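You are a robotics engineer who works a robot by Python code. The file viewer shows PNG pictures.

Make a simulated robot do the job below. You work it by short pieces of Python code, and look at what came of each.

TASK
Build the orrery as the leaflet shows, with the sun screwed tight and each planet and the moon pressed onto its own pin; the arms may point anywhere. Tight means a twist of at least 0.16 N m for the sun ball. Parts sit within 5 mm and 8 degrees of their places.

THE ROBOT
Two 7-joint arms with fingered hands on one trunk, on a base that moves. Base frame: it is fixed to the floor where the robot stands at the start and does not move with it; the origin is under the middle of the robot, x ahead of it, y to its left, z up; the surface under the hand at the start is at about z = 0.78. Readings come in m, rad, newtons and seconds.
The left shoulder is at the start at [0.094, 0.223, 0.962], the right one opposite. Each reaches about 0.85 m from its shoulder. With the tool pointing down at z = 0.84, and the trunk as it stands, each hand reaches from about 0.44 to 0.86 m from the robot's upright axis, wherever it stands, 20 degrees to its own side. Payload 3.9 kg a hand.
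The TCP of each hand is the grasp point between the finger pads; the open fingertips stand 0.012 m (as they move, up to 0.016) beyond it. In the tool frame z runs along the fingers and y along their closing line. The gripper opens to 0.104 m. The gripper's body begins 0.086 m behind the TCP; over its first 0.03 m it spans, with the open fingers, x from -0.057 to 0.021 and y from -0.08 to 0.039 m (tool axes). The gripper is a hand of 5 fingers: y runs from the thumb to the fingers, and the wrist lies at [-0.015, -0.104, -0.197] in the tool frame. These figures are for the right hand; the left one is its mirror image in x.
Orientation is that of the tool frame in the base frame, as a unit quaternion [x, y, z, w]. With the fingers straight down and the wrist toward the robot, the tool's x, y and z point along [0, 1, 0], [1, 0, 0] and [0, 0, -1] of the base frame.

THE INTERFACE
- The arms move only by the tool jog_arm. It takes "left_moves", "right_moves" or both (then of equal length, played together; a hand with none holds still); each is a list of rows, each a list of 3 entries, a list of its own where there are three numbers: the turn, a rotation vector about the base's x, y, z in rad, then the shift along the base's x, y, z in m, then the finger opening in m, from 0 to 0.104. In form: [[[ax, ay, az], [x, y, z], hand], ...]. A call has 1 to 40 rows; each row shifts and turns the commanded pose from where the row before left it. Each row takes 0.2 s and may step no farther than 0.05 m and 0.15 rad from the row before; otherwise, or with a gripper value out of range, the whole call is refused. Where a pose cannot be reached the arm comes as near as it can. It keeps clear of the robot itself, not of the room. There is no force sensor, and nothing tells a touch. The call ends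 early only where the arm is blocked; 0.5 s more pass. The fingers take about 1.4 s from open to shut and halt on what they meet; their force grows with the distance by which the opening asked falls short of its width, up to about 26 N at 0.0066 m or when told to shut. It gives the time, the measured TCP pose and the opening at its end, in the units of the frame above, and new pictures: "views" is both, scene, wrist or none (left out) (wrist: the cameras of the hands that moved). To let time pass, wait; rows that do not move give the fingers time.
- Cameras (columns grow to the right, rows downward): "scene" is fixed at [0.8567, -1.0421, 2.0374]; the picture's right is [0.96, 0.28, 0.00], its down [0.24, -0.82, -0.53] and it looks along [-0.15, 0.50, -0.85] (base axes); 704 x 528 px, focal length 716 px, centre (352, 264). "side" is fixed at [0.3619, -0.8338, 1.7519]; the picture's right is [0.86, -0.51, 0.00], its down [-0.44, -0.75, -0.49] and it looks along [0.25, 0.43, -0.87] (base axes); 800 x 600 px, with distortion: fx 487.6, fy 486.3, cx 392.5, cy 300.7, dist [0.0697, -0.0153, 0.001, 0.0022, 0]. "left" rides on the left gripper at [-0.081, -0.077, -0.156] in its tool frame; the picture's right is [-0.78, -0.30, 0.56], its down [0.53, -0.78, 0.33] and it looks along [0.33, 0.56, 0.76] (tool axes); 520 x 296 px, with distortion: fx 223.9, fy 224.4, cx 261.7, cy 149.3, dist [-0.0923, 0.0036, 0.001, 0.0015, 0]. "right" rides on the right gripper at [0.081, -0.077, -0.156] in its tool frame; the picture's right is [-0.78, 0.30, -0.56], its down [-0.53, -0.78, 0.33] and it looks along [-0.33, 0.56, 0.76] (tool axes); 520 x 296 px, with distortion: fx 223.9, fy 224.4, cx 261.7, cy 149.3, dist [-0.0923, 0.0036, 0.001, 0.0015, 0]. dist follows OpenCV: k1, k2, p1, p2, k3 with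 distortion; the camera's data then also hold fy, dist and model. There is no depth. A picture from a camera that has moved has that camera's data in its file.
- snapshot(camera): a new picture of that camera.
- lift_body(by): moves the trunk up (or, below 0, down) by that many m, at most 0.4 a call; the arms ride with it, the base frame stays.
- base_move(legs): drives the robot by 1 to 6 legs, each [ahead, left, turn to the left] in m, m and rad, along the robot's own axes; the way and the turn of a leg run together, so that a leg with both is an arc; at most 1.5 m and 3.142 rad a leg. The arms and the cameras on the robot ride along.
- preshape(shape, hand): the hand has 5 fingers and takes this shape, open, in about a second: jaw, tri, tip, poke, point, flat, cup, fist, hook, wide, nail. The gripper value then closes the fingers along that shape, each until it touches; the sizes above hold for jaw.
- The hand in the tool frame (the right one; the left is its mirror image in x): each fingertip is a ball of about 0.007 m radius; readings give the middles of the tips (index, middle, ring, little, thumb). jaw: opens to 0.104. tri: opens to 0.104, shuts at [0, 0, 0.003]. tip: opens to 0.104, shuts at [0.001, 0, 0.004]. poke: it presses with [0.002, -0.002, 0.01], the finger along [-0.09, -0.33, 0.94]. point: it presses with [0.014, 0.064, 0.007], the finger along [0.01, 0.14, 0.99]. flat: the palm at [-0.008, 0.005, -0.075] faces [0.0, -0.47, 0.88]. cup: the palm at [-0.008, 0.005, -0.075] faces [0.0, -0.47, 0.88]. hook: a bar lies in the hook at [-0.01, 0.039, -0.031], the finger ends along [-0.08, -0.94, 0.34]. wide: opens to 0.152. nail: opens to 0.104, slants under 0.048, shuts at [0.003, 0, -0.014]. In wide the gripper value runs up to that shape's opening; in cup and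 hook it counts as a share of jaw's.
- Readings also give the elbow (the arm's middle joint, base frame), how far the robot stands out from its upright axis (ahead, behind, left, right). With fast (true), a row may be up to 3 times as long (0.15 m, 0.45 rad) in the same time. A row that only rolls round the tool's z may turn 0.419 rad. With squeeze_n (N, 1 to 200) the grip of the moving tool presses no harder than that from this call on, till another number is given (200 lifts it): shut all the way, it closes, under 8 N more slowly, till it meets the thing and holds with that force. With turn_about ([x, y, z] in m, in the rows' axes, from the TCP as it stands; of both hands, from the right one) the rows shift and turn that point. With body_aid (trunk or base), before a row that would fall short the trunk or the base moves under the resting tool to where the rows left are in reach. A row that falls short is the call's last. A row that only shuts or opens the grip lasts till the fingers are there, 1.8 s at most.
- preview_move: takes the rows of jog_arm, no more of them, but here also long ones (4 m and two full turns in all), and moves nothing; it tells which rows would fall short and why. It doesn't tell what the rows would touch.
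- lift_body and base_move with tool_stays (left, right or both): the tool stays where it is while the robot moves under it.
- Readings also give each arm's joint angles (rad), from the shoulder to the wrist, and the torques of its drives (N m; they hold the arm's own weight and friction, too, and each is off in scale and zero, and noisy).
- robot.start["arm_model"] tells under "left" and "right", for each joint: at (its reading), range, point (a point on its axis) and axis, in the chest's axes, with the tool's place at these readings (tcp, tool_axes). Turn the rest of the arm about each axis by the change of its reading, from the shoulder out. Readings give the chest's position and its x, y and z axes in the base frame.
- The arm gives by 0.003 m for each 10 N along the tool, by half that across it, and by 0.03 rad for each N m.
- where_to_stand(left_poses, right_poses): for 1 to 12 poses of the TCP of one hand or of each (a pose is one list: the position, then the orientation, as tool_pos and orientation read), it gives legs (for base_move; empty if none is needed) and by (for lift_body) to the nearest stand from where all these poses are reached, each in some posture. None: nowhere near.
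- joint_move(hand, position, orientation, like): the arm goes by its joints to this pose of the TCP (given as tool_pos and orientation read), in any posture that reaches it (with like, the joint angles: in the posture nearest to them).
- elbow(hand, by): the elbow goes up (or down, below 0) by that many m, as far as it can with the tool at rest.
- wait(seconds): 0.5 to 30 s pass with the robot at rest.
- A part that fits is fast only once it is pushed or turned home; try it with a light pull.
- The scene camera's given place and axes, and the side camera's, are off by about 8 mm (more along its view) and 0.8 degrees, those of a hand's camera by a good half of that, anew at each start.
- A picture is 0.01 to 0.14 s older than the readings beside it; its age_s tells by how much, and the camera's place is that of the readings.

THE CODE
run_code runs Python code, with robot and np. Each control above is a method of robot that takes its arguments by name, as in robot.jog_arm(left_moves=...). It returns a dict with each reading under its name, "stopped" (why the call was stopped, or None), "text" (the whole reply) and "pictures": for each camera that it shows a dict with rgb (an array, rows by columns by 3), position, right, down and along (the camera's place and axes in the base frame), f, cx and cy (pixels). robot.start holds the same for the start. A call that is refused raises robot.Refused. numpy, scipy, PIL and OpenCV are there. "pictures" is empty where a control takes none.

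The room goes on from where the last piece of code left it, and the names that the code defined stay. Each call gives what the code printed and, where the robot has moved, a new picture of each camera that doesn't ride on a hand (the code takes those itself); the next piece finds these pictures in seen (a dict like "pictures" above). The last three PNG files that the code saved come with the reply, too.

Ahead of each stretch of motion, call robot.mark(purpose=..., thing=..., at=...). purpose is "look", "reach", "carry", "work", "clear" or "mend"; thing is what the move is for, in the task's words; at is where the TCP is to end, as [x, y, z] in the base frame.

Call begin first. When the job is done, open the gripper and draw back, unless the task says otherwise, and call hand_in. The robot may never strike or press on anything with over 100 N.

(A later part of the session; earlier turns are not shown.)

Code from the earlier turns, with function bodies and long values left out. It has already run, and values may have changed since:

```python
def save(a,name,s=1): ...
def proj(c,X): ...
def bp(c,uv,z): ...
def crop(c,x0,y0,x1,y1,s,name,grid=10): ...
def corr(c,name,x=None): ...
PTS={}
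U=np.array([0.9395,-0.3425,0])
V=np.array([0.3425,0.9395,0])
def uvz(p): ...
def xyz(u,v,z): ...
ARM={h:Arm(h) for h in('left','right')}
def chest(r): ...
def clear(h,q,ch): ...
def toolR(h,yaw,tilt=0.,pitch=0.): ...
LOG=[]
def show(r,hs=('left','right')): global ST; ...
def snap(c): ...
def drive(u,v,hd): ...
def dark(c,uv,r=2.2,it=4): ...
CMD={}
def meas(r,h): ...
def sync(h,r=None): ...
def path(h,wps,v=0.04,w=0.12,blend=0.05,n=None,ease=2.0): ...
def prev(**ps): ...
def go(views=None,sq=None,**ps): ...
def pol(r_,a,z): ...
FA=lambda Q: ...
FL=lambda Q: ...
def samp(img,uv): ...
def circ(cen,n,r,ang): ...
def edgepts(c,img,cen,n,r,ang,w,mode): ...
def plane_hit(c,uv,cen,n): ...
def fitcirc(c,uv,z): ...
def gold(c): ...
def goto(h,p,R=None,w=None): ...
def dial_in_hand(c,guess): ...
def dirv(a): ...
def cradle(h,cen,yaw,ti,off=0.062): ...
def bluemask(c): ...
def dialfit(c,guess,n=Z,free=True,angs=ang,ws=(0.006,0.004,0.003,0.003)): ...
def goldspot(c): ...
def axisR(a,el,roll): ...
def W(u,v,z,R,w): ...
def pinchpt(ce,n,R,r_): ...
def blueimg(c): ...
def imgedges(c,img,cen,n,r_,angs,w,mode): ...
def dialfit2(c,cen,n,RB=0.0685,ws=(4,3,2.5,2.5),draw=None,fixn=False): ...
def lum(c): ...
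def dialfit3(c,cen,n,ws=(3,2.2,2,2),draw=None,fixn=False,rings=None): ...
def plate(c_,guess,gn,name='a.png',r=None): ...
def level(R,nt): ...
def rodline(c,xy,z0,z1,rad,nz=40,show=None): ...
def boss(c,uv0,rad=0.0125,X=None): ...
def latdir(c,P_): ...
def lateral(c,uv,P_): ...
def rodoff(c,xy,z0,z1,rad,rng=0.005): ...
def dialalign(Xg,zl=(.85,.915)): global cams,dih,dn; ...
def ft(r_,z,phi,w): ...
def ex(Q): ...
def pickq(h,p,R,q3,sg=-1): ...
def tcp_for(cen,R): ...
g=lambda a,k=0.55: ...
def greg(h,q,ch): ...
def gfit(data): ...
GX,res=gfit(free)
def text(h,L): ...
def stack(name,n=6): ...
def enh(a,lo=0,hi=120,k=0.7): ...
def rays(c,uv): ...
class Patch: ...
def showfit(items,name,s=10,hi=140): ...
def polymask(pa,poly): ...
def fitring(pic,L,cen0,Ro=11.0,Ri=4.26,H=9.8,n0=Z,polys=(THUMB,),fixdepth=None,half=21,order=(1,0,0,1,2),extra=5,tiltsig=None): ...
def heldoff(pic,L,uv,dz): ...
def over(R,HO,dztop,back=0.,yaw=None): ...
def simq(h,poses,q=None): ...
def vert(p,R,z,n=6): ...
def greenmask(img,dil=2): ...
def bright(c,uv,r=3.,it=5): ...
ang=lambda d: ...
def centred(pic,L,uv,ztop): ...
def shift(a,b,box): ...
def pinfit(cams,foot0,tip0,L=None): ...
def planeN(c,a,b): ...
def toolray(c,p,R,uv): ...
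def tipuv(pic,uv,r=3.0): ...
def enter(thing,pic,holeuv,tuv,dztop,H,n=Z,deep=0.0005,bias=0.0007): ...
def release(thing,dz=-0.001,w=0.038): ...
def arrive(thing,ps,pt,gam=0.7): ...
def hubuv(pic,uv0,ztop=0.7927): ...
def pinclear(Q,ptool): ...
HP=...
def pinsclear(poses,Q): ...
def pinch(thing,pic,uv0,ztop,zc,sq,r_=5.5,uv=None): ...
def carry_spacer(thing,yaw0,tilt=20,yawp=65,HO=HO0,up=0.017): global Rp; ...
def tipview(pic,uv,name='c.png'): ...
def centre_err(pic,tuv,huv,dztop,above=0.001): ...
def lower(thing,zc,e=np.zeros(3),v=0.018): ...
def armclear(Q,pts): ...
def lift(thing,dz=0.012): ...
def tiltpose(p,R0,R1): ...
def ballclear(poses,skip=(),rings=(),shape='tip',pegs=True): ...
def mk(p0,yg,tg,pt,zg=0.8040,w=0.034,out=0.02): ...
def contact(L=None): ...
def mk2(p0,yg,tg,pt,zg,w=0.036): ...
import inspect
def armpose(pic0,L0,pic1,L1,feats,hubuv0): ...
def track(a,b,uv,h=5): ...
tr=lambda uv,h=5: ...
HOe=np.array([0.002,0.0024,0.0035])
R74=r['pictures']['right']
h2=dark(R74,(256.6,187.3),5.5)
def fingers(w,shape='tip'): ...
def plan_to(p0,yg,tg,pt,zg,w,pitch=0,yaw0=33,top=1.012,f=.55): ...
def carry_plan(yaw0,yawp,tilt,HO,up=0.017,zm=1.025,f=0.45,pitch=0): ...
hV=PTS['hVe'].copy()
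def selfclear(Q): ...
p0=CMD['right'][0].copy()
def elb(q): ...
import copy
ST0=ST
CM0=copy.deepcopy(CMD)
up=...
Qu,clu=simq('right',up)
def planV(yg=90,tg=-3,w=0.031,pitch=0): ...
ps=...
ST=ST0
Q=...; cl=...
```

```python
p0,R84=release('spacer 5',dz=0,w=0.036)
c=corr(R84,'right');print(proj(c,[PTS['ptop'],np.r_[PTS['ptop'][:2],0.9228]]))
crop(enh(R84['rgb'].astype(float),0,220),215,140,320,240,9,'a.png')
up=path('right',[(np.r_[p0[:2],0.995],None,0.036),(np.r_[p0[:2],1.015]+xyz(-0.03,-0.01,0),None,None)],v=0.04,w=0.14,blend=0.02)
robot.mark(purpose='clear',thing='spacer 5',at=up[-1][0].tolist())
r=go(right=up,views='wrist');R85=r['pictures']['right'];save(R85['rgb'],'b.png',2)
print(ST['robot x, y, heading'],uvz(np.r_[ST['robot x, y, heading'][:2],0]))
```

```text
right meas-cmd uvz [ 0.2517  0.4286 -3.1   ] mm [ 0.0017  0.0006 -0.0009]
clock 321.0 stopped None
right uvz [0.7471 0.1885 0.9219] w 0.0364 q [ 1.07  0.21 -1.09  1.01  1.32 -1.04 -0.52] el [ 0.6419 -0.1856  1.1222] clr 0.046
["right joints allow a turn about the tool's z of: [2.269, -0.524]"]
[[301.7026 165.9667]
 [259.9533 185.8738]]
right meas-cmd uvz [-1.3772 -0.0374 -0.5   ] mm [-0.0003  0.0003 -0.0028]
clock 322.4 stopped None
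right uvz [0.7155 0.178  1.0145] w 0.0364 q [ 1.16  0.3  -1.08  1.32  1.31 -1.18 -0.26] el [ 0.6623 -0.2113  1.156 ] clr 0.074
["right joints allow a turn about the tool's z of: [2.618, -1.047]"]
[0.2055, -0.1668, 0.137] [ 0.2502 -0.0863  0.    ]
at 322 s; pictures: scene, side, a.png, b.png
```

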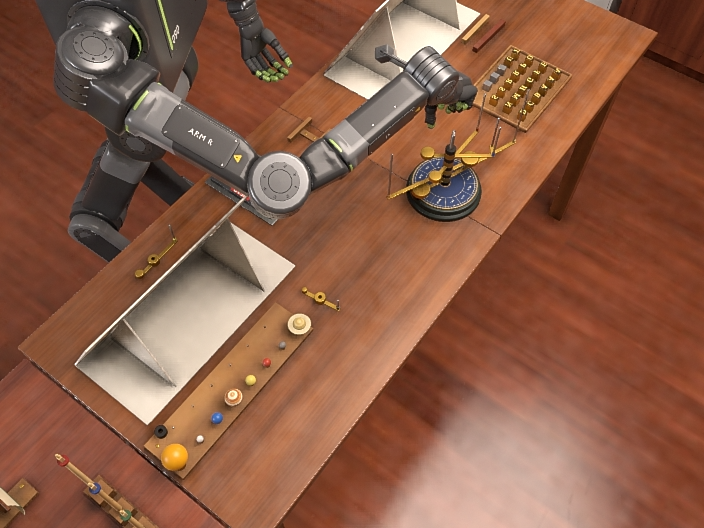

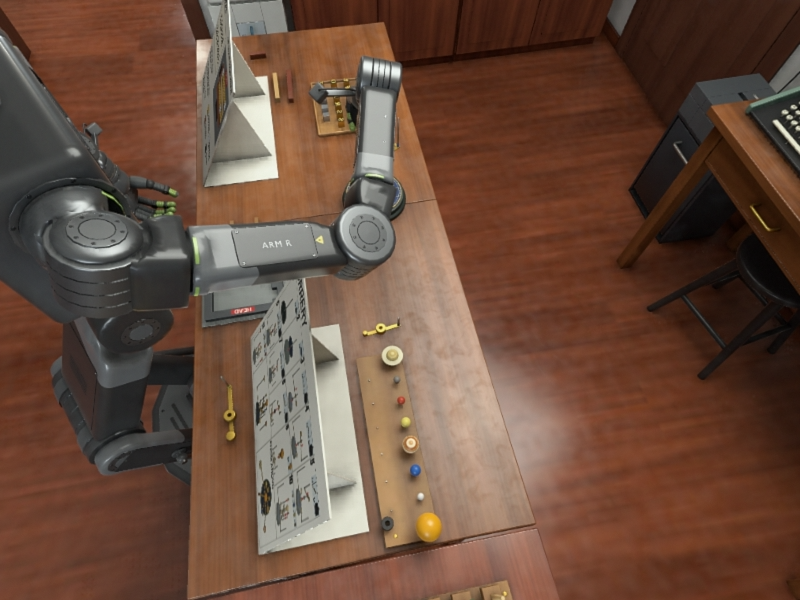

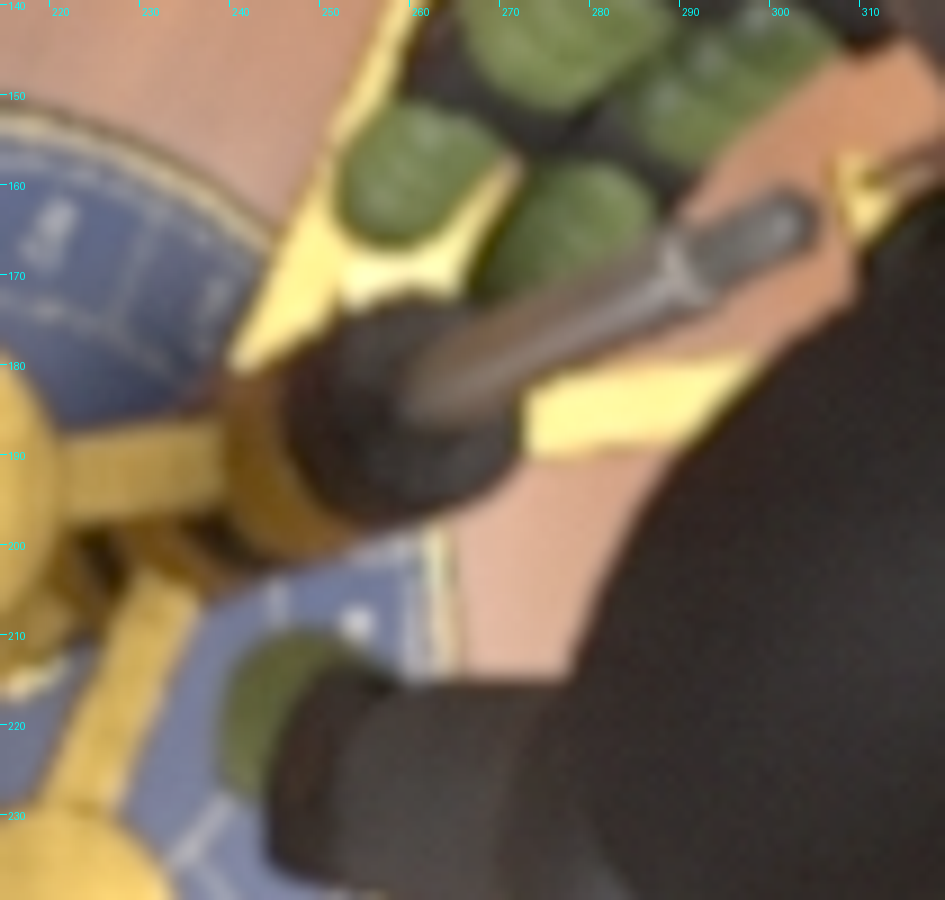

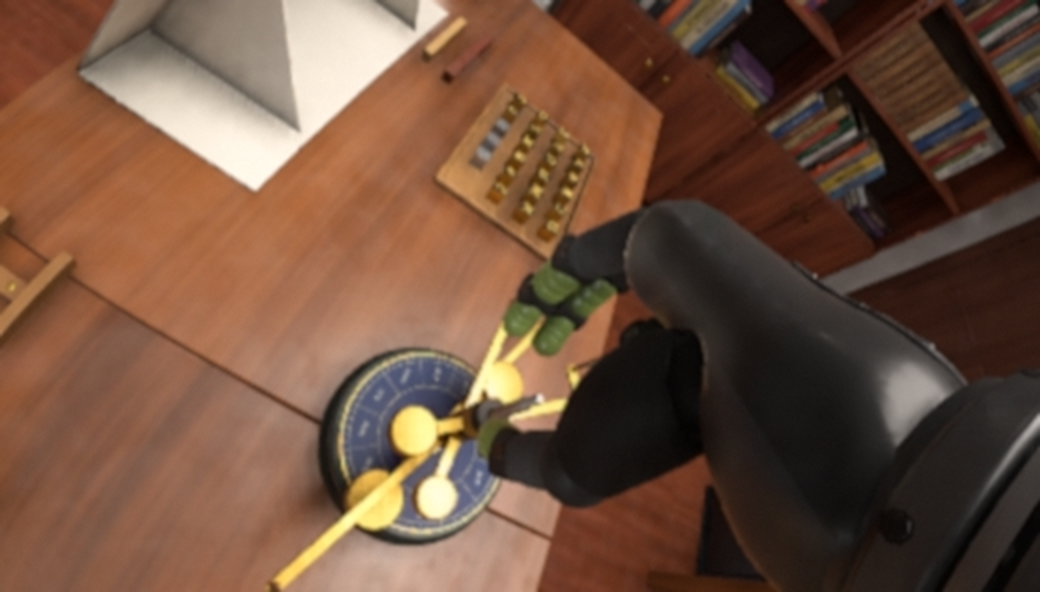

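```python
HD=np.degrees(0.137-np.arctan2(U[1],U[0]));legs=drive(0.010,-0.086,HD);print(legs)
# check the ride-along clearance
q=np.array(ST['right_joint angles']);ch=chest(ST)
print([round(clear('right',q,(ch[0]-d*U,ch[1])),3) for d in np.linspace(0,.24,7)])
robot.mark(purpose='reach',thing='Venus arm',at=(hV+[0,0,0.003]).tolist())
r=robot.base_move(legs=legs);show(r);print(r['robot x, y, heading'],uvz(np.r_[r['robot x, y, heading'][:2],0]),r['chest position'])
sync('right');sync('left')
```

```text
[[-0.21216871124548517, 0.11260940303735707, 0.0]]
[0.074, 0.06, 0.048, 0.051, 0.067, 0.093, 0.084]
clock 324.8 stopped None
left uvz [0.0138 0.2568 0.8109] w 0.0296 q [ 0.57  1.46 -2.05  2.28 -0.5  -0.67 -1.63] el [-0.2176  0.4132  1.2184] clr 0.325
right uvz [0.4803 0.1791 1.0147] w 0.0364 q [ 1.16  0.3  -1.08  1.31  1.31 -1.18 -0.26] el [ 0.4244 -0.2115  1.1528] clr 0.085
[-0.0173, -0.0812, 0.132] [ 0.0116 -0.0822  0.    ] [-0.047, -0.0849, 1.2708]
at 325 s; pictures: scene, side
```

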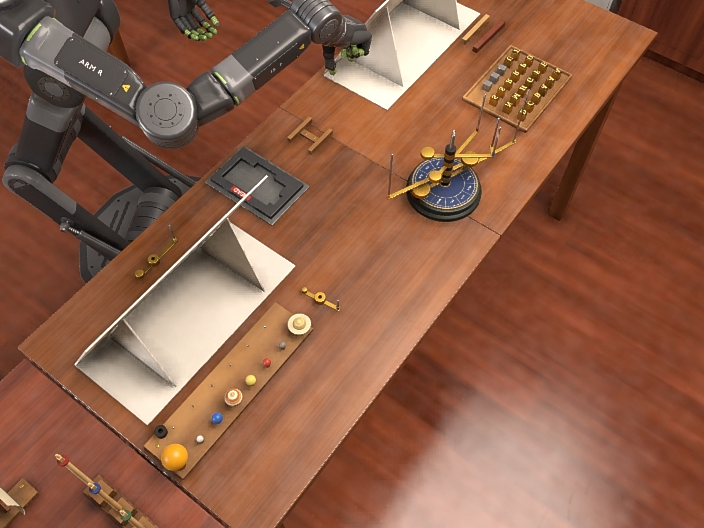

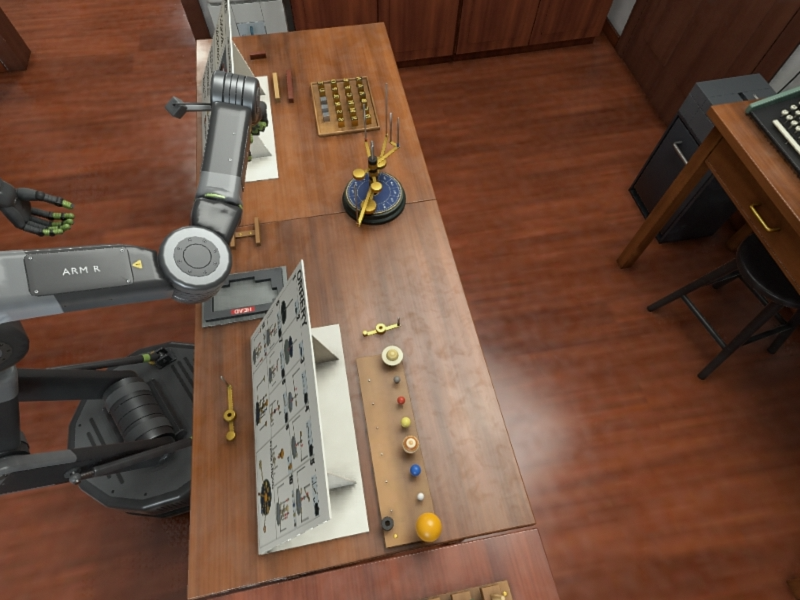

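```python
def planV(yg=110,tg=-3,w=0.030,zg=0.808):
    Rg=toolR('right',yg,tg);pg=tcp_for(hV,Rg);pg[2]=zg
    return path('right',[(xyz(0.41,-0.03,0.96),None,None),(xyz(0.368,-0.20,0.915),Rg,None),(pg+xyz(-0.003,0.0,.085),Rg,w),(pg+[0,0,.03],None,None),(pg+[0,0,.008],None,None)],v=0.04,w=0.14,blend=0.035)+[(pg,Rg,w)]
ps=planV();Q,cl=simq('right',ps);print(cl.round(3),selfclear(Q).min())
def pinclear(ps,X,shape='tri'):
    out=[]
    for p,R,w in ps:
        C,r_=fingers(w if w>0 else 0.02,shape);C=p+C@R.T
        out.append((np.sqrt(((C[:,:2]-X[:2])**2).sum(1)+np.maximum(C[:,2]-X[2],0)**2)-r_).min())
    return np.array(out)
print(pinclear(ps,PTS['tVe']+[0,0,0.004]).round(3))
R86=arrive('Venus arm',ps,hV);print(ST['right_fingertips'])
```

```text
[0.1   0.11  0.109 0.11  0.109 0.099 0.095 0.094 0.088 0.085 0.088 0.088 0.084 0.08  0.067 0.046 0.038 0.033] 0.15285866066597462
[0.424 0.388 0.351 0.315 0.279 0.242 0.206 0.171 0.136 0.103 0.074 0.055 0.051 0.043 0.037 0.022 0.015 0.015]
18 cl 0.033 minq6 0.55 [ 0.32  1.52 -1.25  1.83  2.3  -0.55 -1.92]
right meas-cmd uvz [-0.8703 -0.3834  1.7   ] mm [ 0.0037  0.0017 -0.0014]
clock 329.5 stopped None
right uvz [ 0.3708 -0.3135  0.8097] w 0.031 q [ 0.31  1.53 -1.24  1.85  2.29 -0.54 -1.9 ] el [ 0.2896 -0.5579  1.2406] clr 0.037
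["right joints allow a turn about the tool's z of: [0.349, -3.316]"]
[4.04, 9.15, 6.7, 1.6, 0.44, -0.04, -0.04] [-0.03  0.35 -0.47 -0.32 -0.19  0.07 -0.14]
[[0.0091, 0.0222, 0.004], [-0.007, 0.0219, 0.0043], [-0.0254, -0.0068, -0.0547], [-0.0361, -0.0088, -0.061], [0.0005, -0.0227, 0.0036]]
at 329 s; pictures: scene, side, a.png, b.png
```

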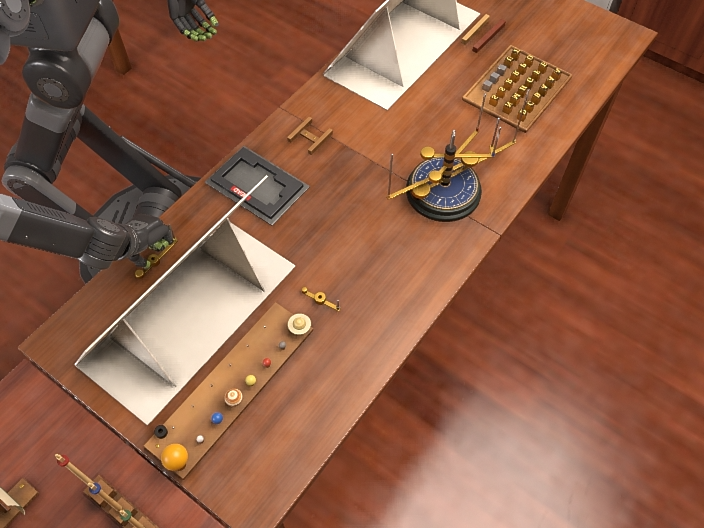

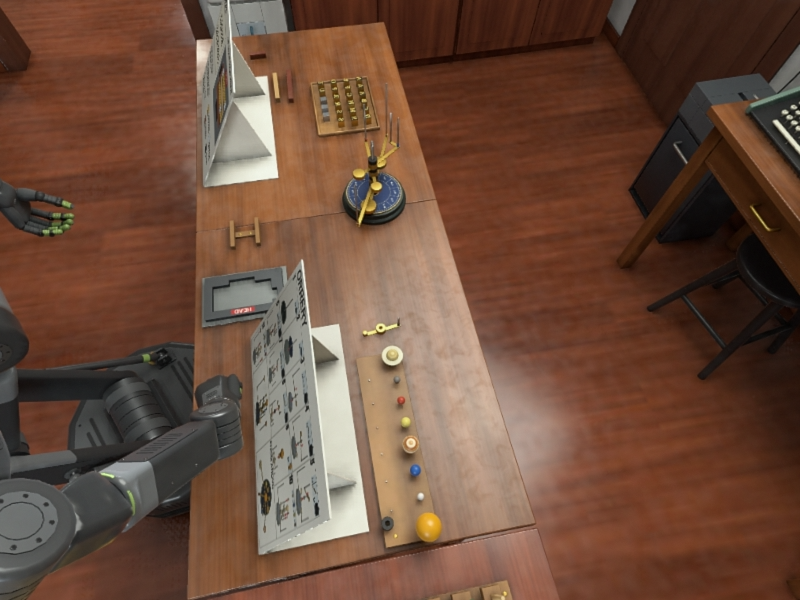

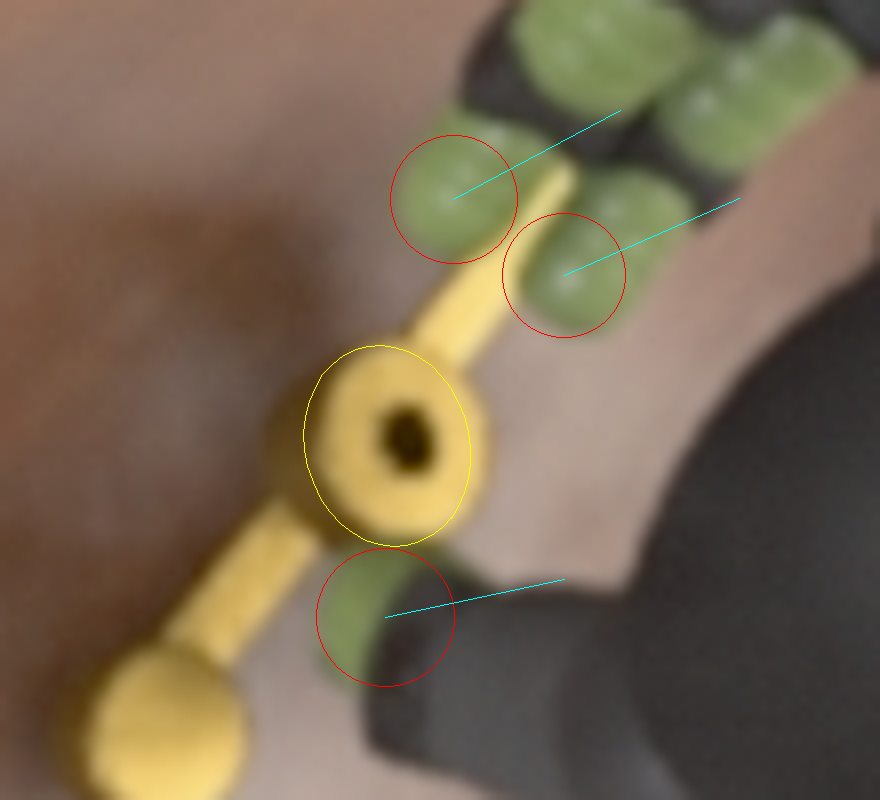

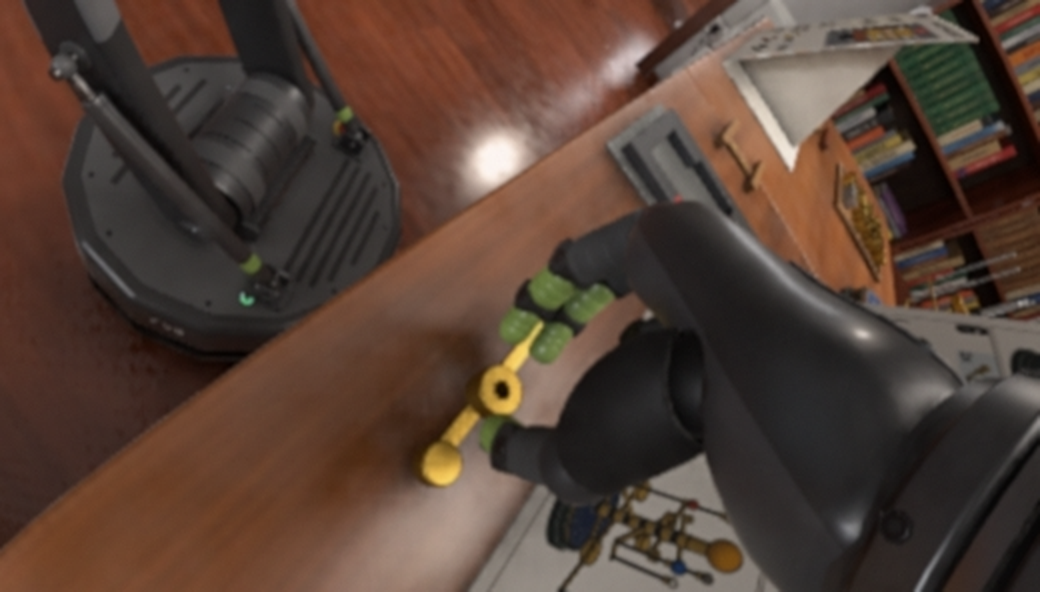

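```python
def tcp2(pic,L=None):
    p,R=meas(L or ST,'right');p2=np.array(pic['position'])-R@np.array([0.081,-0.077,-0.156]);return (p+p2)/2,p2
print(uvz(tcp2(R86)[1]),uvz(meas(ST,'right')[0]),uvz(CMD['right'][0]))
def pinch2(thing,pic,uv,ztop,zc,sq,w=0.031):
    e=centred(pic,ST,uv,ztop);print(uv,uvz(e)*1000);Rc=CMD['right'][1];p0=CMD['right'][0].copy()
    p1=p0+e;p1[2]=zc;pm=p1.copy();pm[2]=zc+0.35*(p0[2]-zc)
    robot.mark(purpose='reach',thing=thing,at=p1.tolist())
    r=go(right=[(pm,Rc,w),(p1,Rc,w),(p1,Rc,w),(p1,Rc,0.0)],views='wrist',sq=sq)
    new=r['pictures']['right'];print(ST['right_fingertips'],(text('right',ST)-res[-1]).round(2),uvz(tcp2(new)[1]))
    save(np.hstack([np.array(crop(enh(x['rgb'].astype(float),0,170),205,150,290,250,6,None)) for x in (pic,new)]),'a.png');return new
L86=dict(ST);hv0=dark(R86,(250.5,194.3),5.0)
R87=pinch2('Venus arm',R86,hv0,0.7927,0.7945,10);L87=dict(ST)
```

```text
[ 0.3696 -0.3138  0.8089] [ 0.3708 -0.3135  0.8097] [ 0.3717 -0.3131  0.808 ]
[250.4017 194.5909] [ 3.0009 -0.2213  0.    ]
right meas-cmd uvz [ 0.2478 -1.5343  0.4   ] mm [ 0.0037  0.0018 -0.0034]
clock 331.5 stopped None
right uvz [ 0.3749 -0.3148  0.7949] w 0.0139 q [ 0.3   1.49 -1.24  1.79  2.3  -0.55 -1.93] el [ 0.2926 -0.5583  1.2299] clr 0.026
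["right joints allow a turn about the tool's z of: [0.349, -3.316]"]
[[0.0083, 0.0139, 0.0054], [-0.0092, 0.011, 0.0043], [-0.0248, -0.0065, -0.0571], [-0.0356, -0.0079, -0.0638], [0.0005, -0.0165, 0.0029]] [-0.3   0.49 -0.69  0.28  0.01  0.04 -0.22] [ 0.3736 -0.3146  0.7944]
at 331 s; pictures: scene, side, a.png
```

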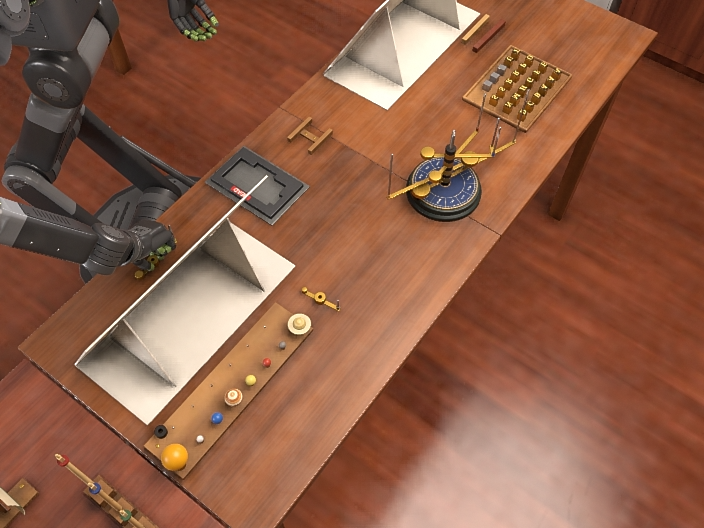

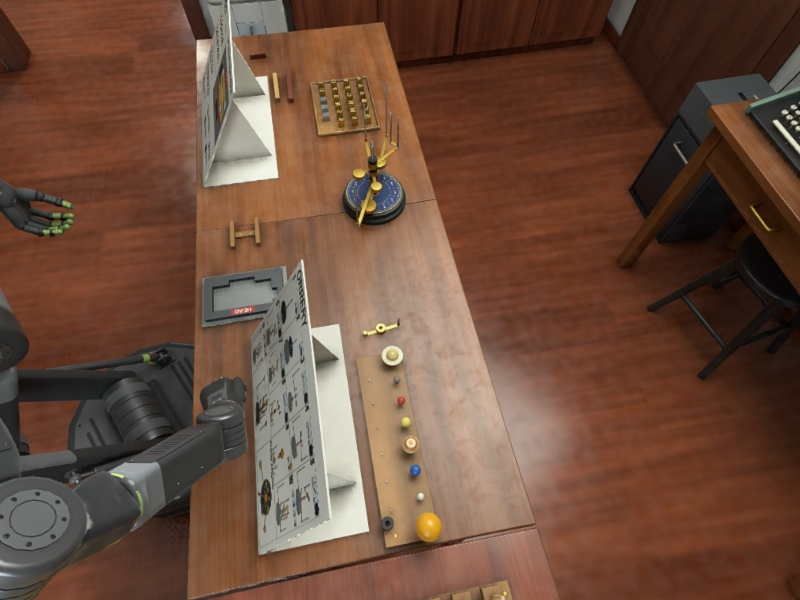

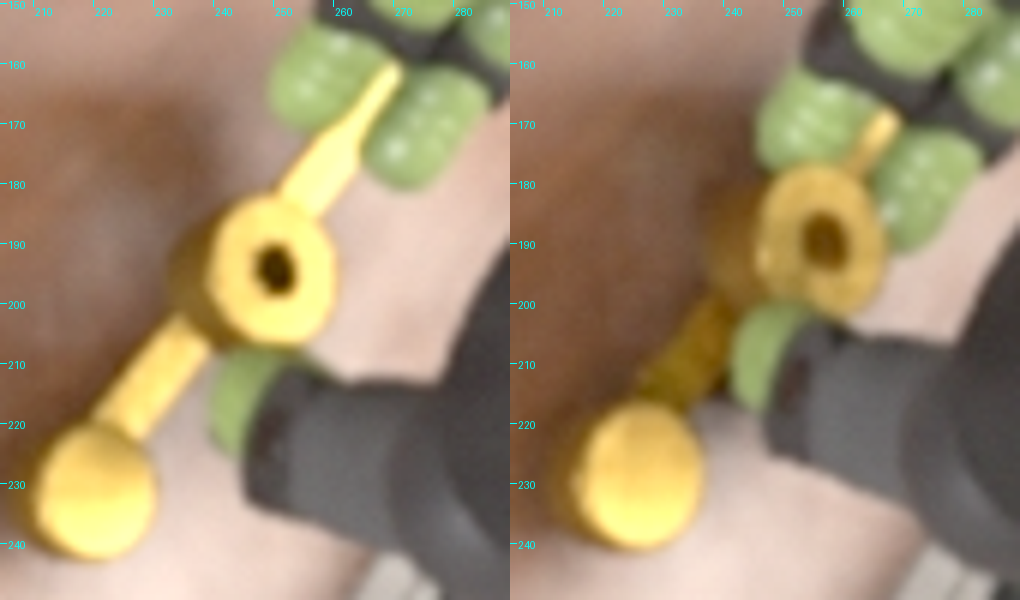

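```python
R88=lift('Venus arm',0.014);L88=dict(ST)
save(np.hstack([np.array(crop(enh(x['rgb'].astype(float),0,170),205,150,290,250,6,None)) for x in (R87,R88)]),'a.png')
save(np.hstack([np.array(crop(x['rgb'],125,220,195,290,7,None)) for x in (seen['scene'],snap('scene'))]),'b.png')
try: print(HP)
except Exception as e: print(e)
```

```text
right meas-cmd uvz [-0.5645 -0.7661  0.    ] mm [ 0.0037  0.0018 -0.0034]
clock 332.6 stopped None
right uvz [ 0.3741 -0.3141  0.8085] w 0.0128 q [ 0.31  1.52 -1.23  1.83  2.29 -0.55 -1.9 ] el [ 0.2916 -0.5578  1.237 ] clr 0.033
["right joints allow a turn about the tool's z of: [0.349, -3.142]"]
[[0.0092, 0.0134, 0.0039], [-0.0092, 0.011, 0.0043], [-0.0244, -0.0062, -0.0654], [-0.0369, -0.0059, -0.0704], [0.0, -0.0157, 0.0031]] [-0.01  0.56 -0.26 -0.18 -0.07  0.04 -0.18]
([(240, 207), (244, 199), (251, 195), (258, 197), (264, 201), (280, 203), (300, 240), (240, 240)], [(254, 177), (256, 168), (263, 160), (280, 166), (268, 180), (265, 184), (259, 182)], [(230, 170), (239, 170), (239, 215), (230, 215)], [(252, 176), (256, 160), (264, 160)])
at 333 s; pictures: scene, side, a.png, b.png
```

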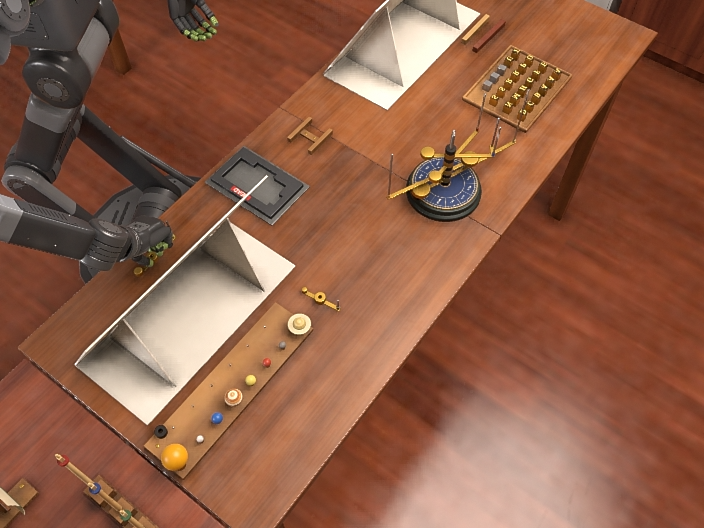

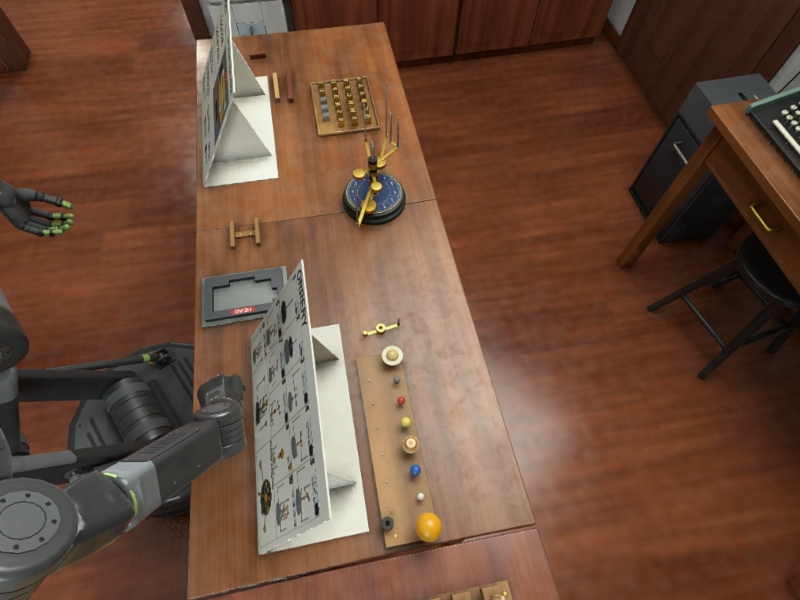

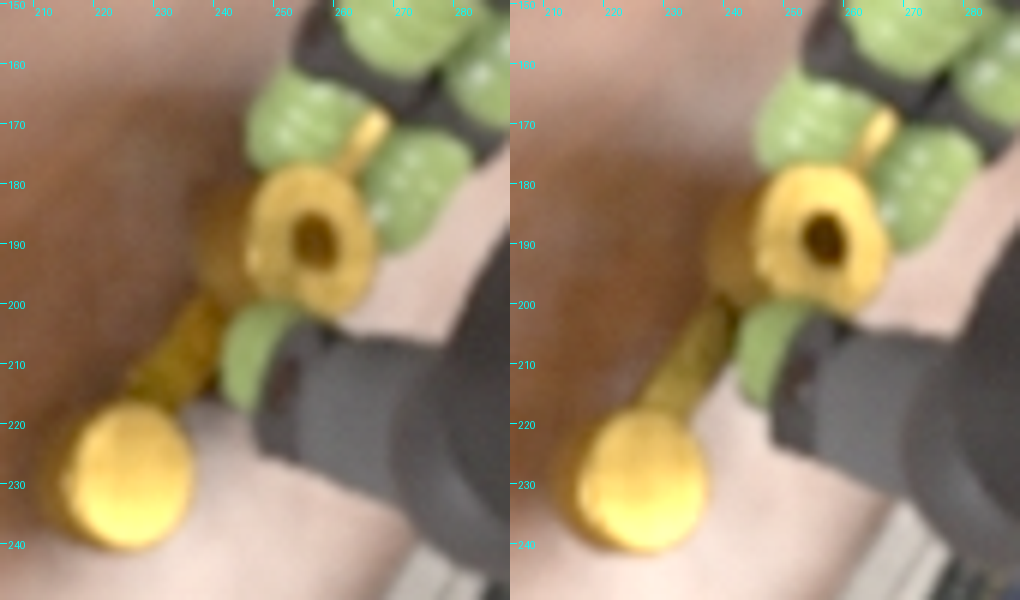

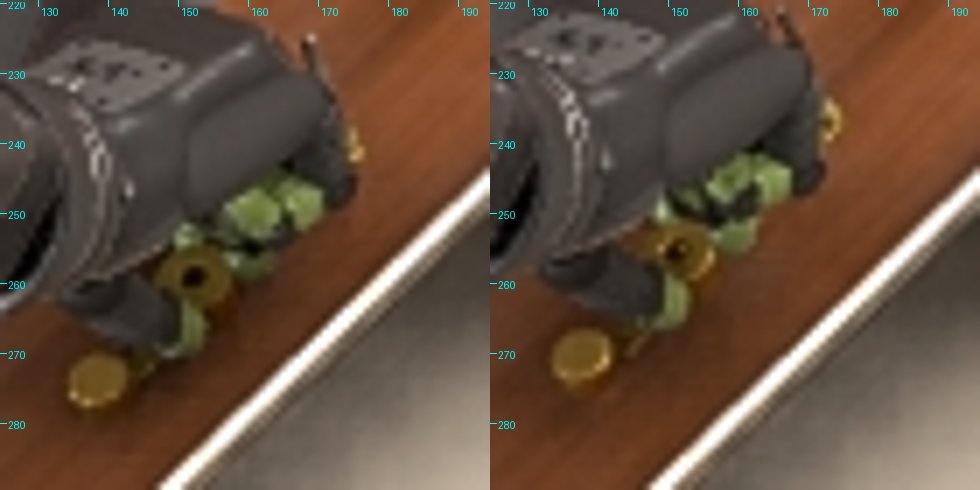

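```python
HOv=np.array([0.001,0.0015,0.003])
Rp=toolR('right',-5,-2);hov=over(Rp,HOv,0.022,0.018);print(uvz(hov))
p0=CMD['right'][0].copy();stage=hov+xyz(-0.24-0.02,0,0.02)
ps=[(p0+[0,0,0.006],CMD['right'][1],0)]+path('right',[(p0+[0,0,0.03],None,None),(xyz(0.366,-0.29,0.89),None,None),(xyz(0.375,-0.15,0.935),toolR('right',88,-2),None),(xyz(0.43,0.03,0.99),toolR('right',35,-2),None),(stage,Rp,None)],v=0.038,w=0.125,blend=0.05)
Q,cl=simq('right',ps);print(len(ps),cl.round(3),selfclear(Q).min(),np.abs(Q[:,5]).min(),Q[-1].round(2),np.abs(np.diff(Q,axis=0)).max(0).round(2))
ch=chest(ST);print([round(clear('right',Q[-1],(ch[0]+d*U,ch[1])),3) for d in np.linspace(0,.24,7)])
```

```text
[0.743  0.1736 1.0012]
22 [0.034 0.041 0.061 0.075 0.081 0.083 0.084 0.083 0.085 0.092 0.1   0.11  0.123 0.127 0.118 0.113 0.112 0.115 0.121 0.131 0.127 0.119] 0.11027242771192564 0.528765148820695 [ 1.05 -0.06 -0.98  1.32  0.16 -1.95  1.37] [0.05 0.12 0.07 0.17 0.28 0.15 0.4 ]
[0.119, 0.11, 0.09, 0.058, 0.033, 0.021, 0.027]
at 333 s; pictures: none, as the robot has not moved
```

```python
ST1=ST
def trial(yp,dv,stage_dz=0.02):
    global ST
    ST=ST1;Rp=toolR('right',yp,-2);hov=over(Rp,HOv,0.022,0.018);off=xyz(0.24,dv,0);stage=hov-off+xyz(-0.02,0,stage_dz)
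    ps=[(p0+[0,0,0.006],CMD['right'][1],0)]+path('right',[(p0+[0,0,0.03],None,None),(xyz(0.366,-0.29,0.89),None,None),(xyz(0.375,-0.15,0.935),toolR('right',88,-2),None),(xyz(0.43,0.02,0.99),toolR('right',yp+40,-2),None),(stage,Rp,None)],v=0.038,w=0.125,blend=0.05)
    Q,cl=simq('right',ps);ch=chest(ST);cd=[clear('right',Q[-1],(ch[0]+d*off,ch[1])) for d in np.linspace(0,1,9)]
    ST=dict(ST1);ST['chest position']=(np.array(ST1['chest position'])+off).tolist()
    Q2,cl2=simq('right',[(hov,Rp,0)]+vert(hov+0.018*Rp[:,0],Rp,0.94),Q[-1]);ST=ST1
    print(yp,dv,'drive cl %.3f'%min(cd),'post cl',cl2.round(3),Q2[0].round(2),Q2[-1].round(2));return ps,Rp
for yp in(-5,5,15):
    for dv in(0,0.03,0.06): trial(yp,dv)
```

```text
-5 0 drive cl 0.021 post cl [0.024 0.037 0.03  0.025 0.02  0.015 0.011] [ 1.04 -0.05 -0.98  1.25  0.16 -1.86  1.36] [ 0.99 -0.1  -1.03  1.08  0.12 -1.7   1.41]
-5 0.03 drive cl 0.028 post cl [0.046 0.053 0.045 0.04  0.035 0.029 0.024] [ 1.09  0.09 -1.11  1.39  0.33 -1.88  1.47] [ 1.03  0.03 -1.17  1.24  0.28 -1.73  1.51]
-5 0.06 drive cl 0.036 post cl [0.058 0.062 0.056 0.051 0.046 0.042 0.038] [ 1.12  0.2  -1.19  1.52  0.44 -1.89  1.55] [ 1.06  0.15 -1.25  1.38  0.38 -1.75  1.58]
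5 0 drive cl 0.014 post cl [0.022 0.029 0.021 0.016 0.01  0.005 0.   ] [ 1.04  0.02 -1.    1.33  0.22 -1.77  1.24] [ 0.98 -0.04 -1.05  1.18  0.17 -1.62  1.28]
5 0.03 drive cl 0.002 post cl [ 0.019  0.025  0.018  0.012  0.007  0.001 -0.004] [ 1.    0.1  -0.99  1.46  0.24 -1.82  1.24] [ 0.94  0.06 -1.05  1.32  0.18 -1.67  1.28]
5 0.06 drive cl -0.007 post cl [ 0.018  0.024  0.016  0.011  0.006  0.    -0.005] [ 0.96  0.18 -0.98  1.58  0.25 -1.85  1.23] [ 0.9   0.14 -1.04  1.45  0.19 -1.71  1.28]
15 0 drive cl 0.010 post cl [ 0.025  0.027  0.019  0.014  0.008  0.003 -0.002] [ 1.03  0.08 -1.01  1.38  0.29 -1.68  1.11] [ 0.97  0.03 -1.07  1.25  0.23 -1.54  1.15]
15 0.03 drive cl 0.001 post cl [ 0.023  0.024  0.017  0.011  0.006  0.001 -0.004] [ 1.    0.16 -1.    1.51  0.31 -1.71  1.11] [ 0.93  0.12 -1.06  1.39  0.24 -1.58  1.15]
15 0.06 drive cl -0.005 post cl [ 0.022  0.023  0.016  0.01   0.005  0.    -0.005] [ 0.97  0.24 -0.98  1.62  0.32 -1.74  1.11] [ 0.9   0.2  -1.05  1.51  0.25 -1.61  1.15]
at 333 s; pictures: none, as the robot has not moved
```

```python
ps,Rp=trial(-5,0.015);prev(right=ps)
robot.mark(purpose='carry',thing='Venus arm',at=over(Rp,HOv,0.022,0.018).tolist())
r=go(right=ps,views='wrist');R89=r['pictures']['right'];save(R89['rgb'],'b.png',2)
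q=np.array(ST['right_joint angles']);ch=chest(ST);off=xyz(0.24,0.015,0);print([round(clear('right',q,(ch[0]+d*off,ch[1])),3) for d in np.linspace(0,1,9)],ST['right_fingertips'])
```

```text
-5 0.015 drive cl 0.016 post cl [0.022 0.034 0.026 0.021 0.016 0.012 0.007] [ 1.02 -0.   -0.98  1.33  0.17 -1.89  1.36] [ 0.97 -0.05 -1.03  1.16  0.12 -1.73  1.41]
every row is in reach
right fingertips at the last pose, as now bent (base frame): [[0.523, -0.015, 1.017], [0.514, -0.03, 1.017], [0.492, -0.035, 1.087], [0.488, -0.045, 1.092], [0.493, -0.011, 1.018]]
right meas-cmd uvz [-0.6128  0.3469 -0.3331] mm [-0.0008 -0.0034  0.0022]
clock 338.3 stopped None
right uvz [0.4824 0.1589 1.0209] w 0.0136 q [ 1.18  0.07 -1.19  1.41  0.44 -1.93  1.56] el [ 0.3968 -0.136   1.1509] clr 0.127
["right joints allow a turn about the tool's z of: [1.222, -2.793]"]
[0.127, 0.118, 0.096, 0.076, 0.06, 0.05, 0.048, 0.054, 0.067] [[0.0092, 0.0134, 0.0039], [-0.0085, 0.0117, 0.0037], [-0.0245, -0.0035, -0.0657], [-0.0364, -0.0063, -0.071], [0.0, -0.0157, 0.0031]]
at 338 s; pictures: scene, side, b.png
```

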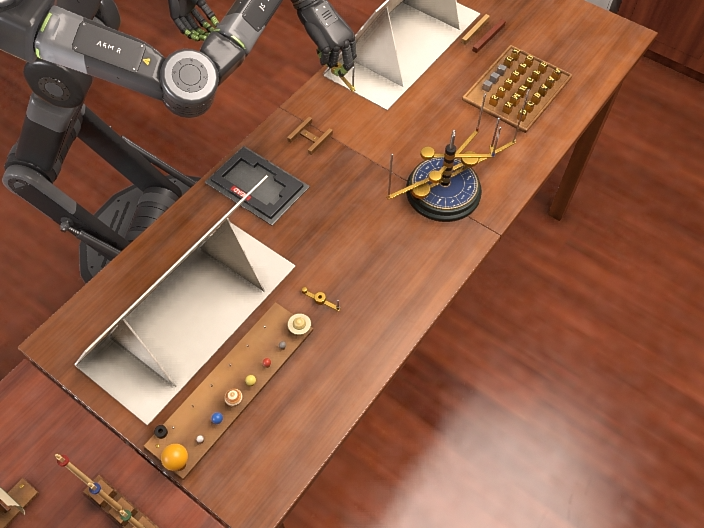

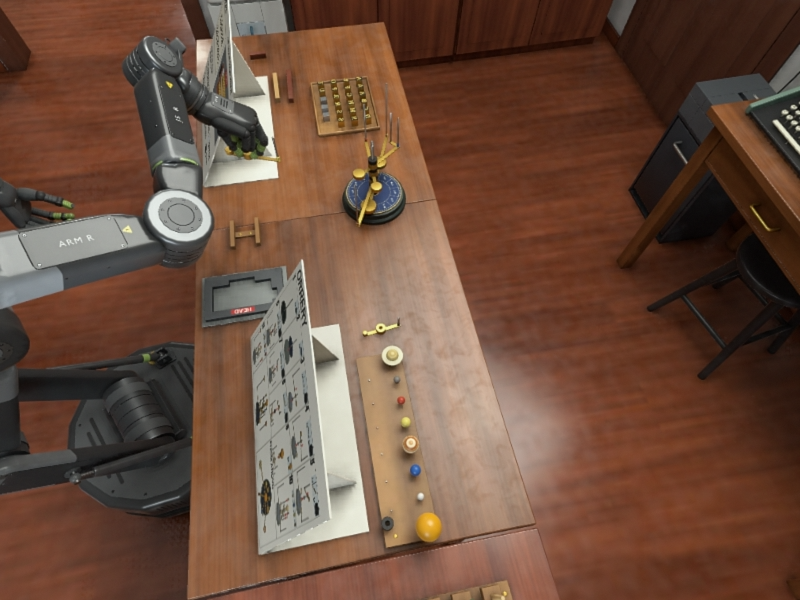

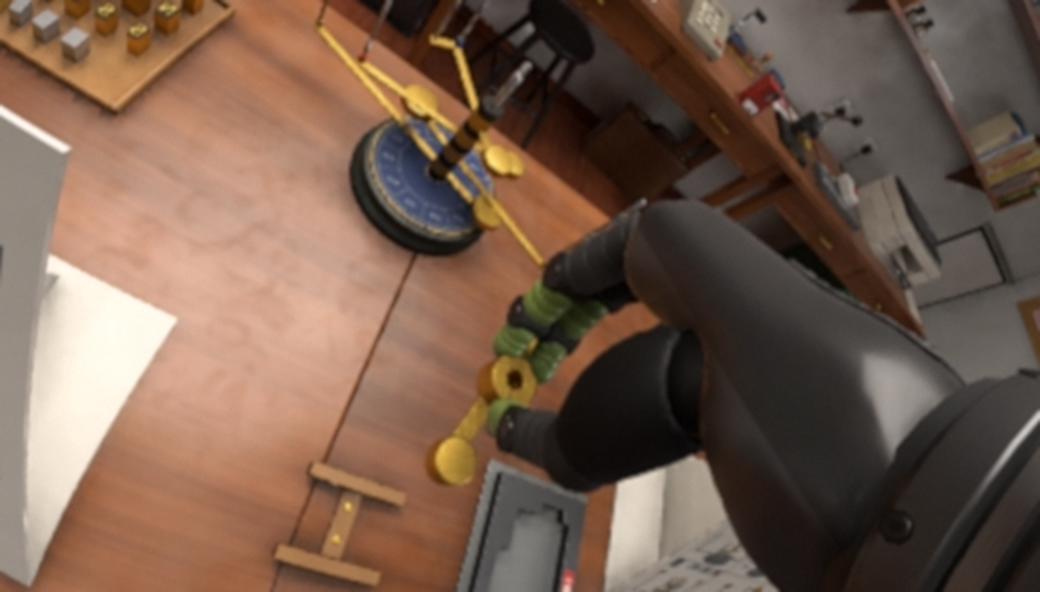

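```python
HD=np.degrees(0.137-np.arctan2(U[1],U[0]));legs=drive(0.250,-0.078,HD);print(legs)
r=robot.base_move(legs=legs);show(r);print(r['robot x, y, heading'],uvz(np.r_[r['robot x, y, heading'][:2],0]),r['chest position'])
R90=snap('right');sync('right');sync('left');CMD['right'][2]=0.0;CMD['right'][0]=tcp2(R90)[0]
c=corr(R90,'right');print(proj(c,[PTS['ptop']]),ang(meas(ST,'right')[1][:,1]));save(R90['rgb'],'b.png',2)
crop(enh(R90['rgb'].astype(float),0,230),200,150,290,250,9,'a.png')
```

```text
[[0.21291831908436915, -0.10712482713278058, 0.0050000000000000044]]
clock 340.5 stopped None
left uvz [0.2547 0.2625 0.8109] w 0.0296 q [ 0.57  1.46 -2.05  2.28 -0.49 -0.67 -1.63] el [0.0228 0.4194 1.2204] clr 0.108
right uvz [0.7235 0.1683 1.0198] w 0.0136 q [ 1.18  0.07 -1.19  1.42  0.44 -1.92  1.56] el [ 0.6375 -0.1302  1.147 ] clr 0.066
[0.212, -0.16, 0.147] [ 0.254  -0.0777  0.    ] [0.1827, -0.1612, 1.2694]
[[219.6655 166.4141]] -4.462104851628223
at 341 s; pictures: scene, side, b.png, a.png
```

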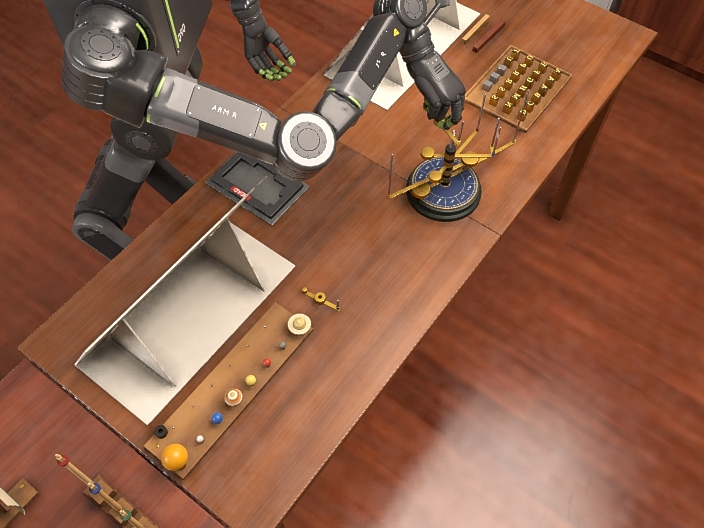

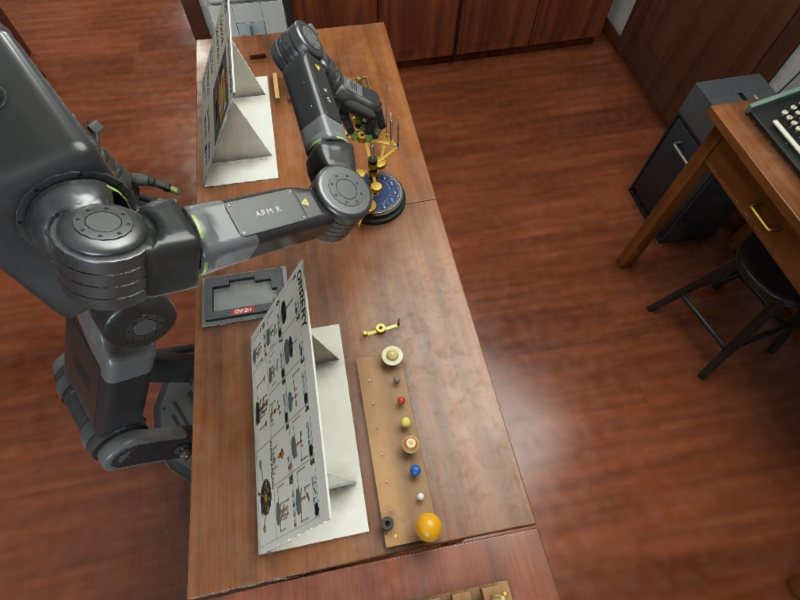

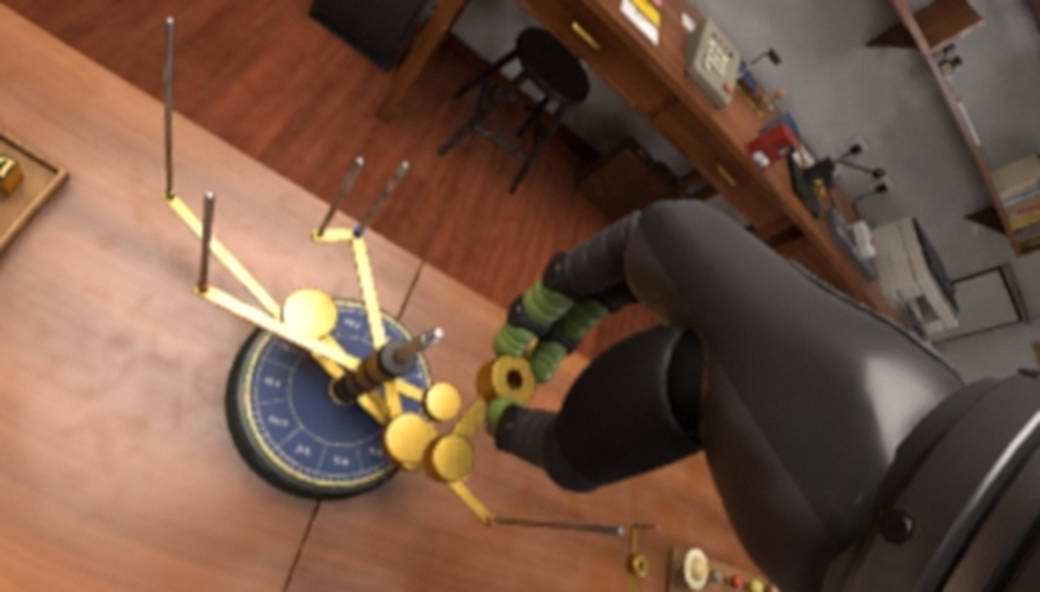

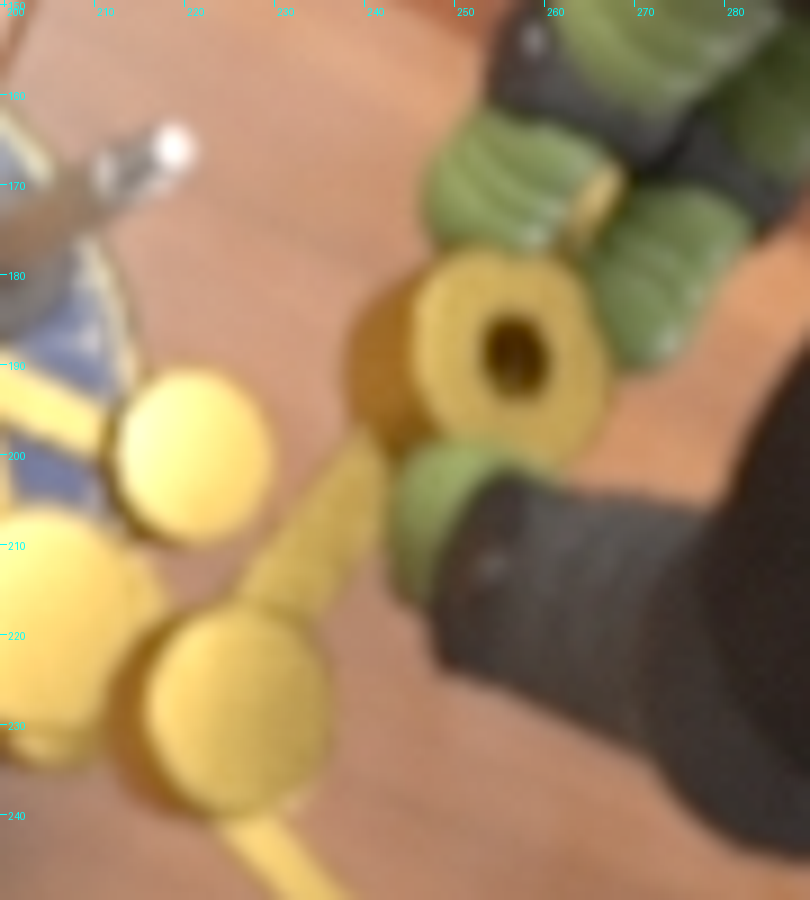

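```python
L90=dict(ST)
TH3=np.array([(240,214),(242,204),(246,198.5),(254,197),(262,200),(268,203),(285,203),(285,230),(240,230)])
IX3=np.array([(244,150),(245,173),(249,177.5),(262,178),(265,181),(267,190),(275,192),(290,170),(290,150)])
BAR=np.array([(225,215),(238,195),(244,198),(244,215)])
hu=dark(R90,(256.7,189),5.5);p,R=meas(ST,'right')
ce,nv,it=fitring(R90,ST,bp(c,hu,p[2]-0.003),H=15,polys=(TH3,IX3,BAR),fixdepth=50)
c74=corr(R74,'right');L74=[L for L in LOG if abs(L['clock']-295.0)<.01][0]
ce_,n_,it2=fitring(R74,L74,bp(c74,h2,L74['right_tool_pos'][2]-0.003),H=15,polys=(TH3-[0,1.5],IX3-[0,1],BAR+[3,0]),fixdepth=50);showfit([it,it2],'b.png',hi=200)
```

```text
top [0.7241 0.1687 1.0167] tool [0.53 0.51 3.07] tilt deg uv [2.  1.1] n tool [-0.013  0.037 -0.999] px [256.68 189.16] rms 5.54
top [0.7591 0.1798 0.9964] tool [0.6  2.23 3.13] tilt deg uv [2.2 1.4] n tool [ 0.058  0.051 -0.997] px [256.53 187.42] rms 9.01
at 341 s; pictures: b.png
```

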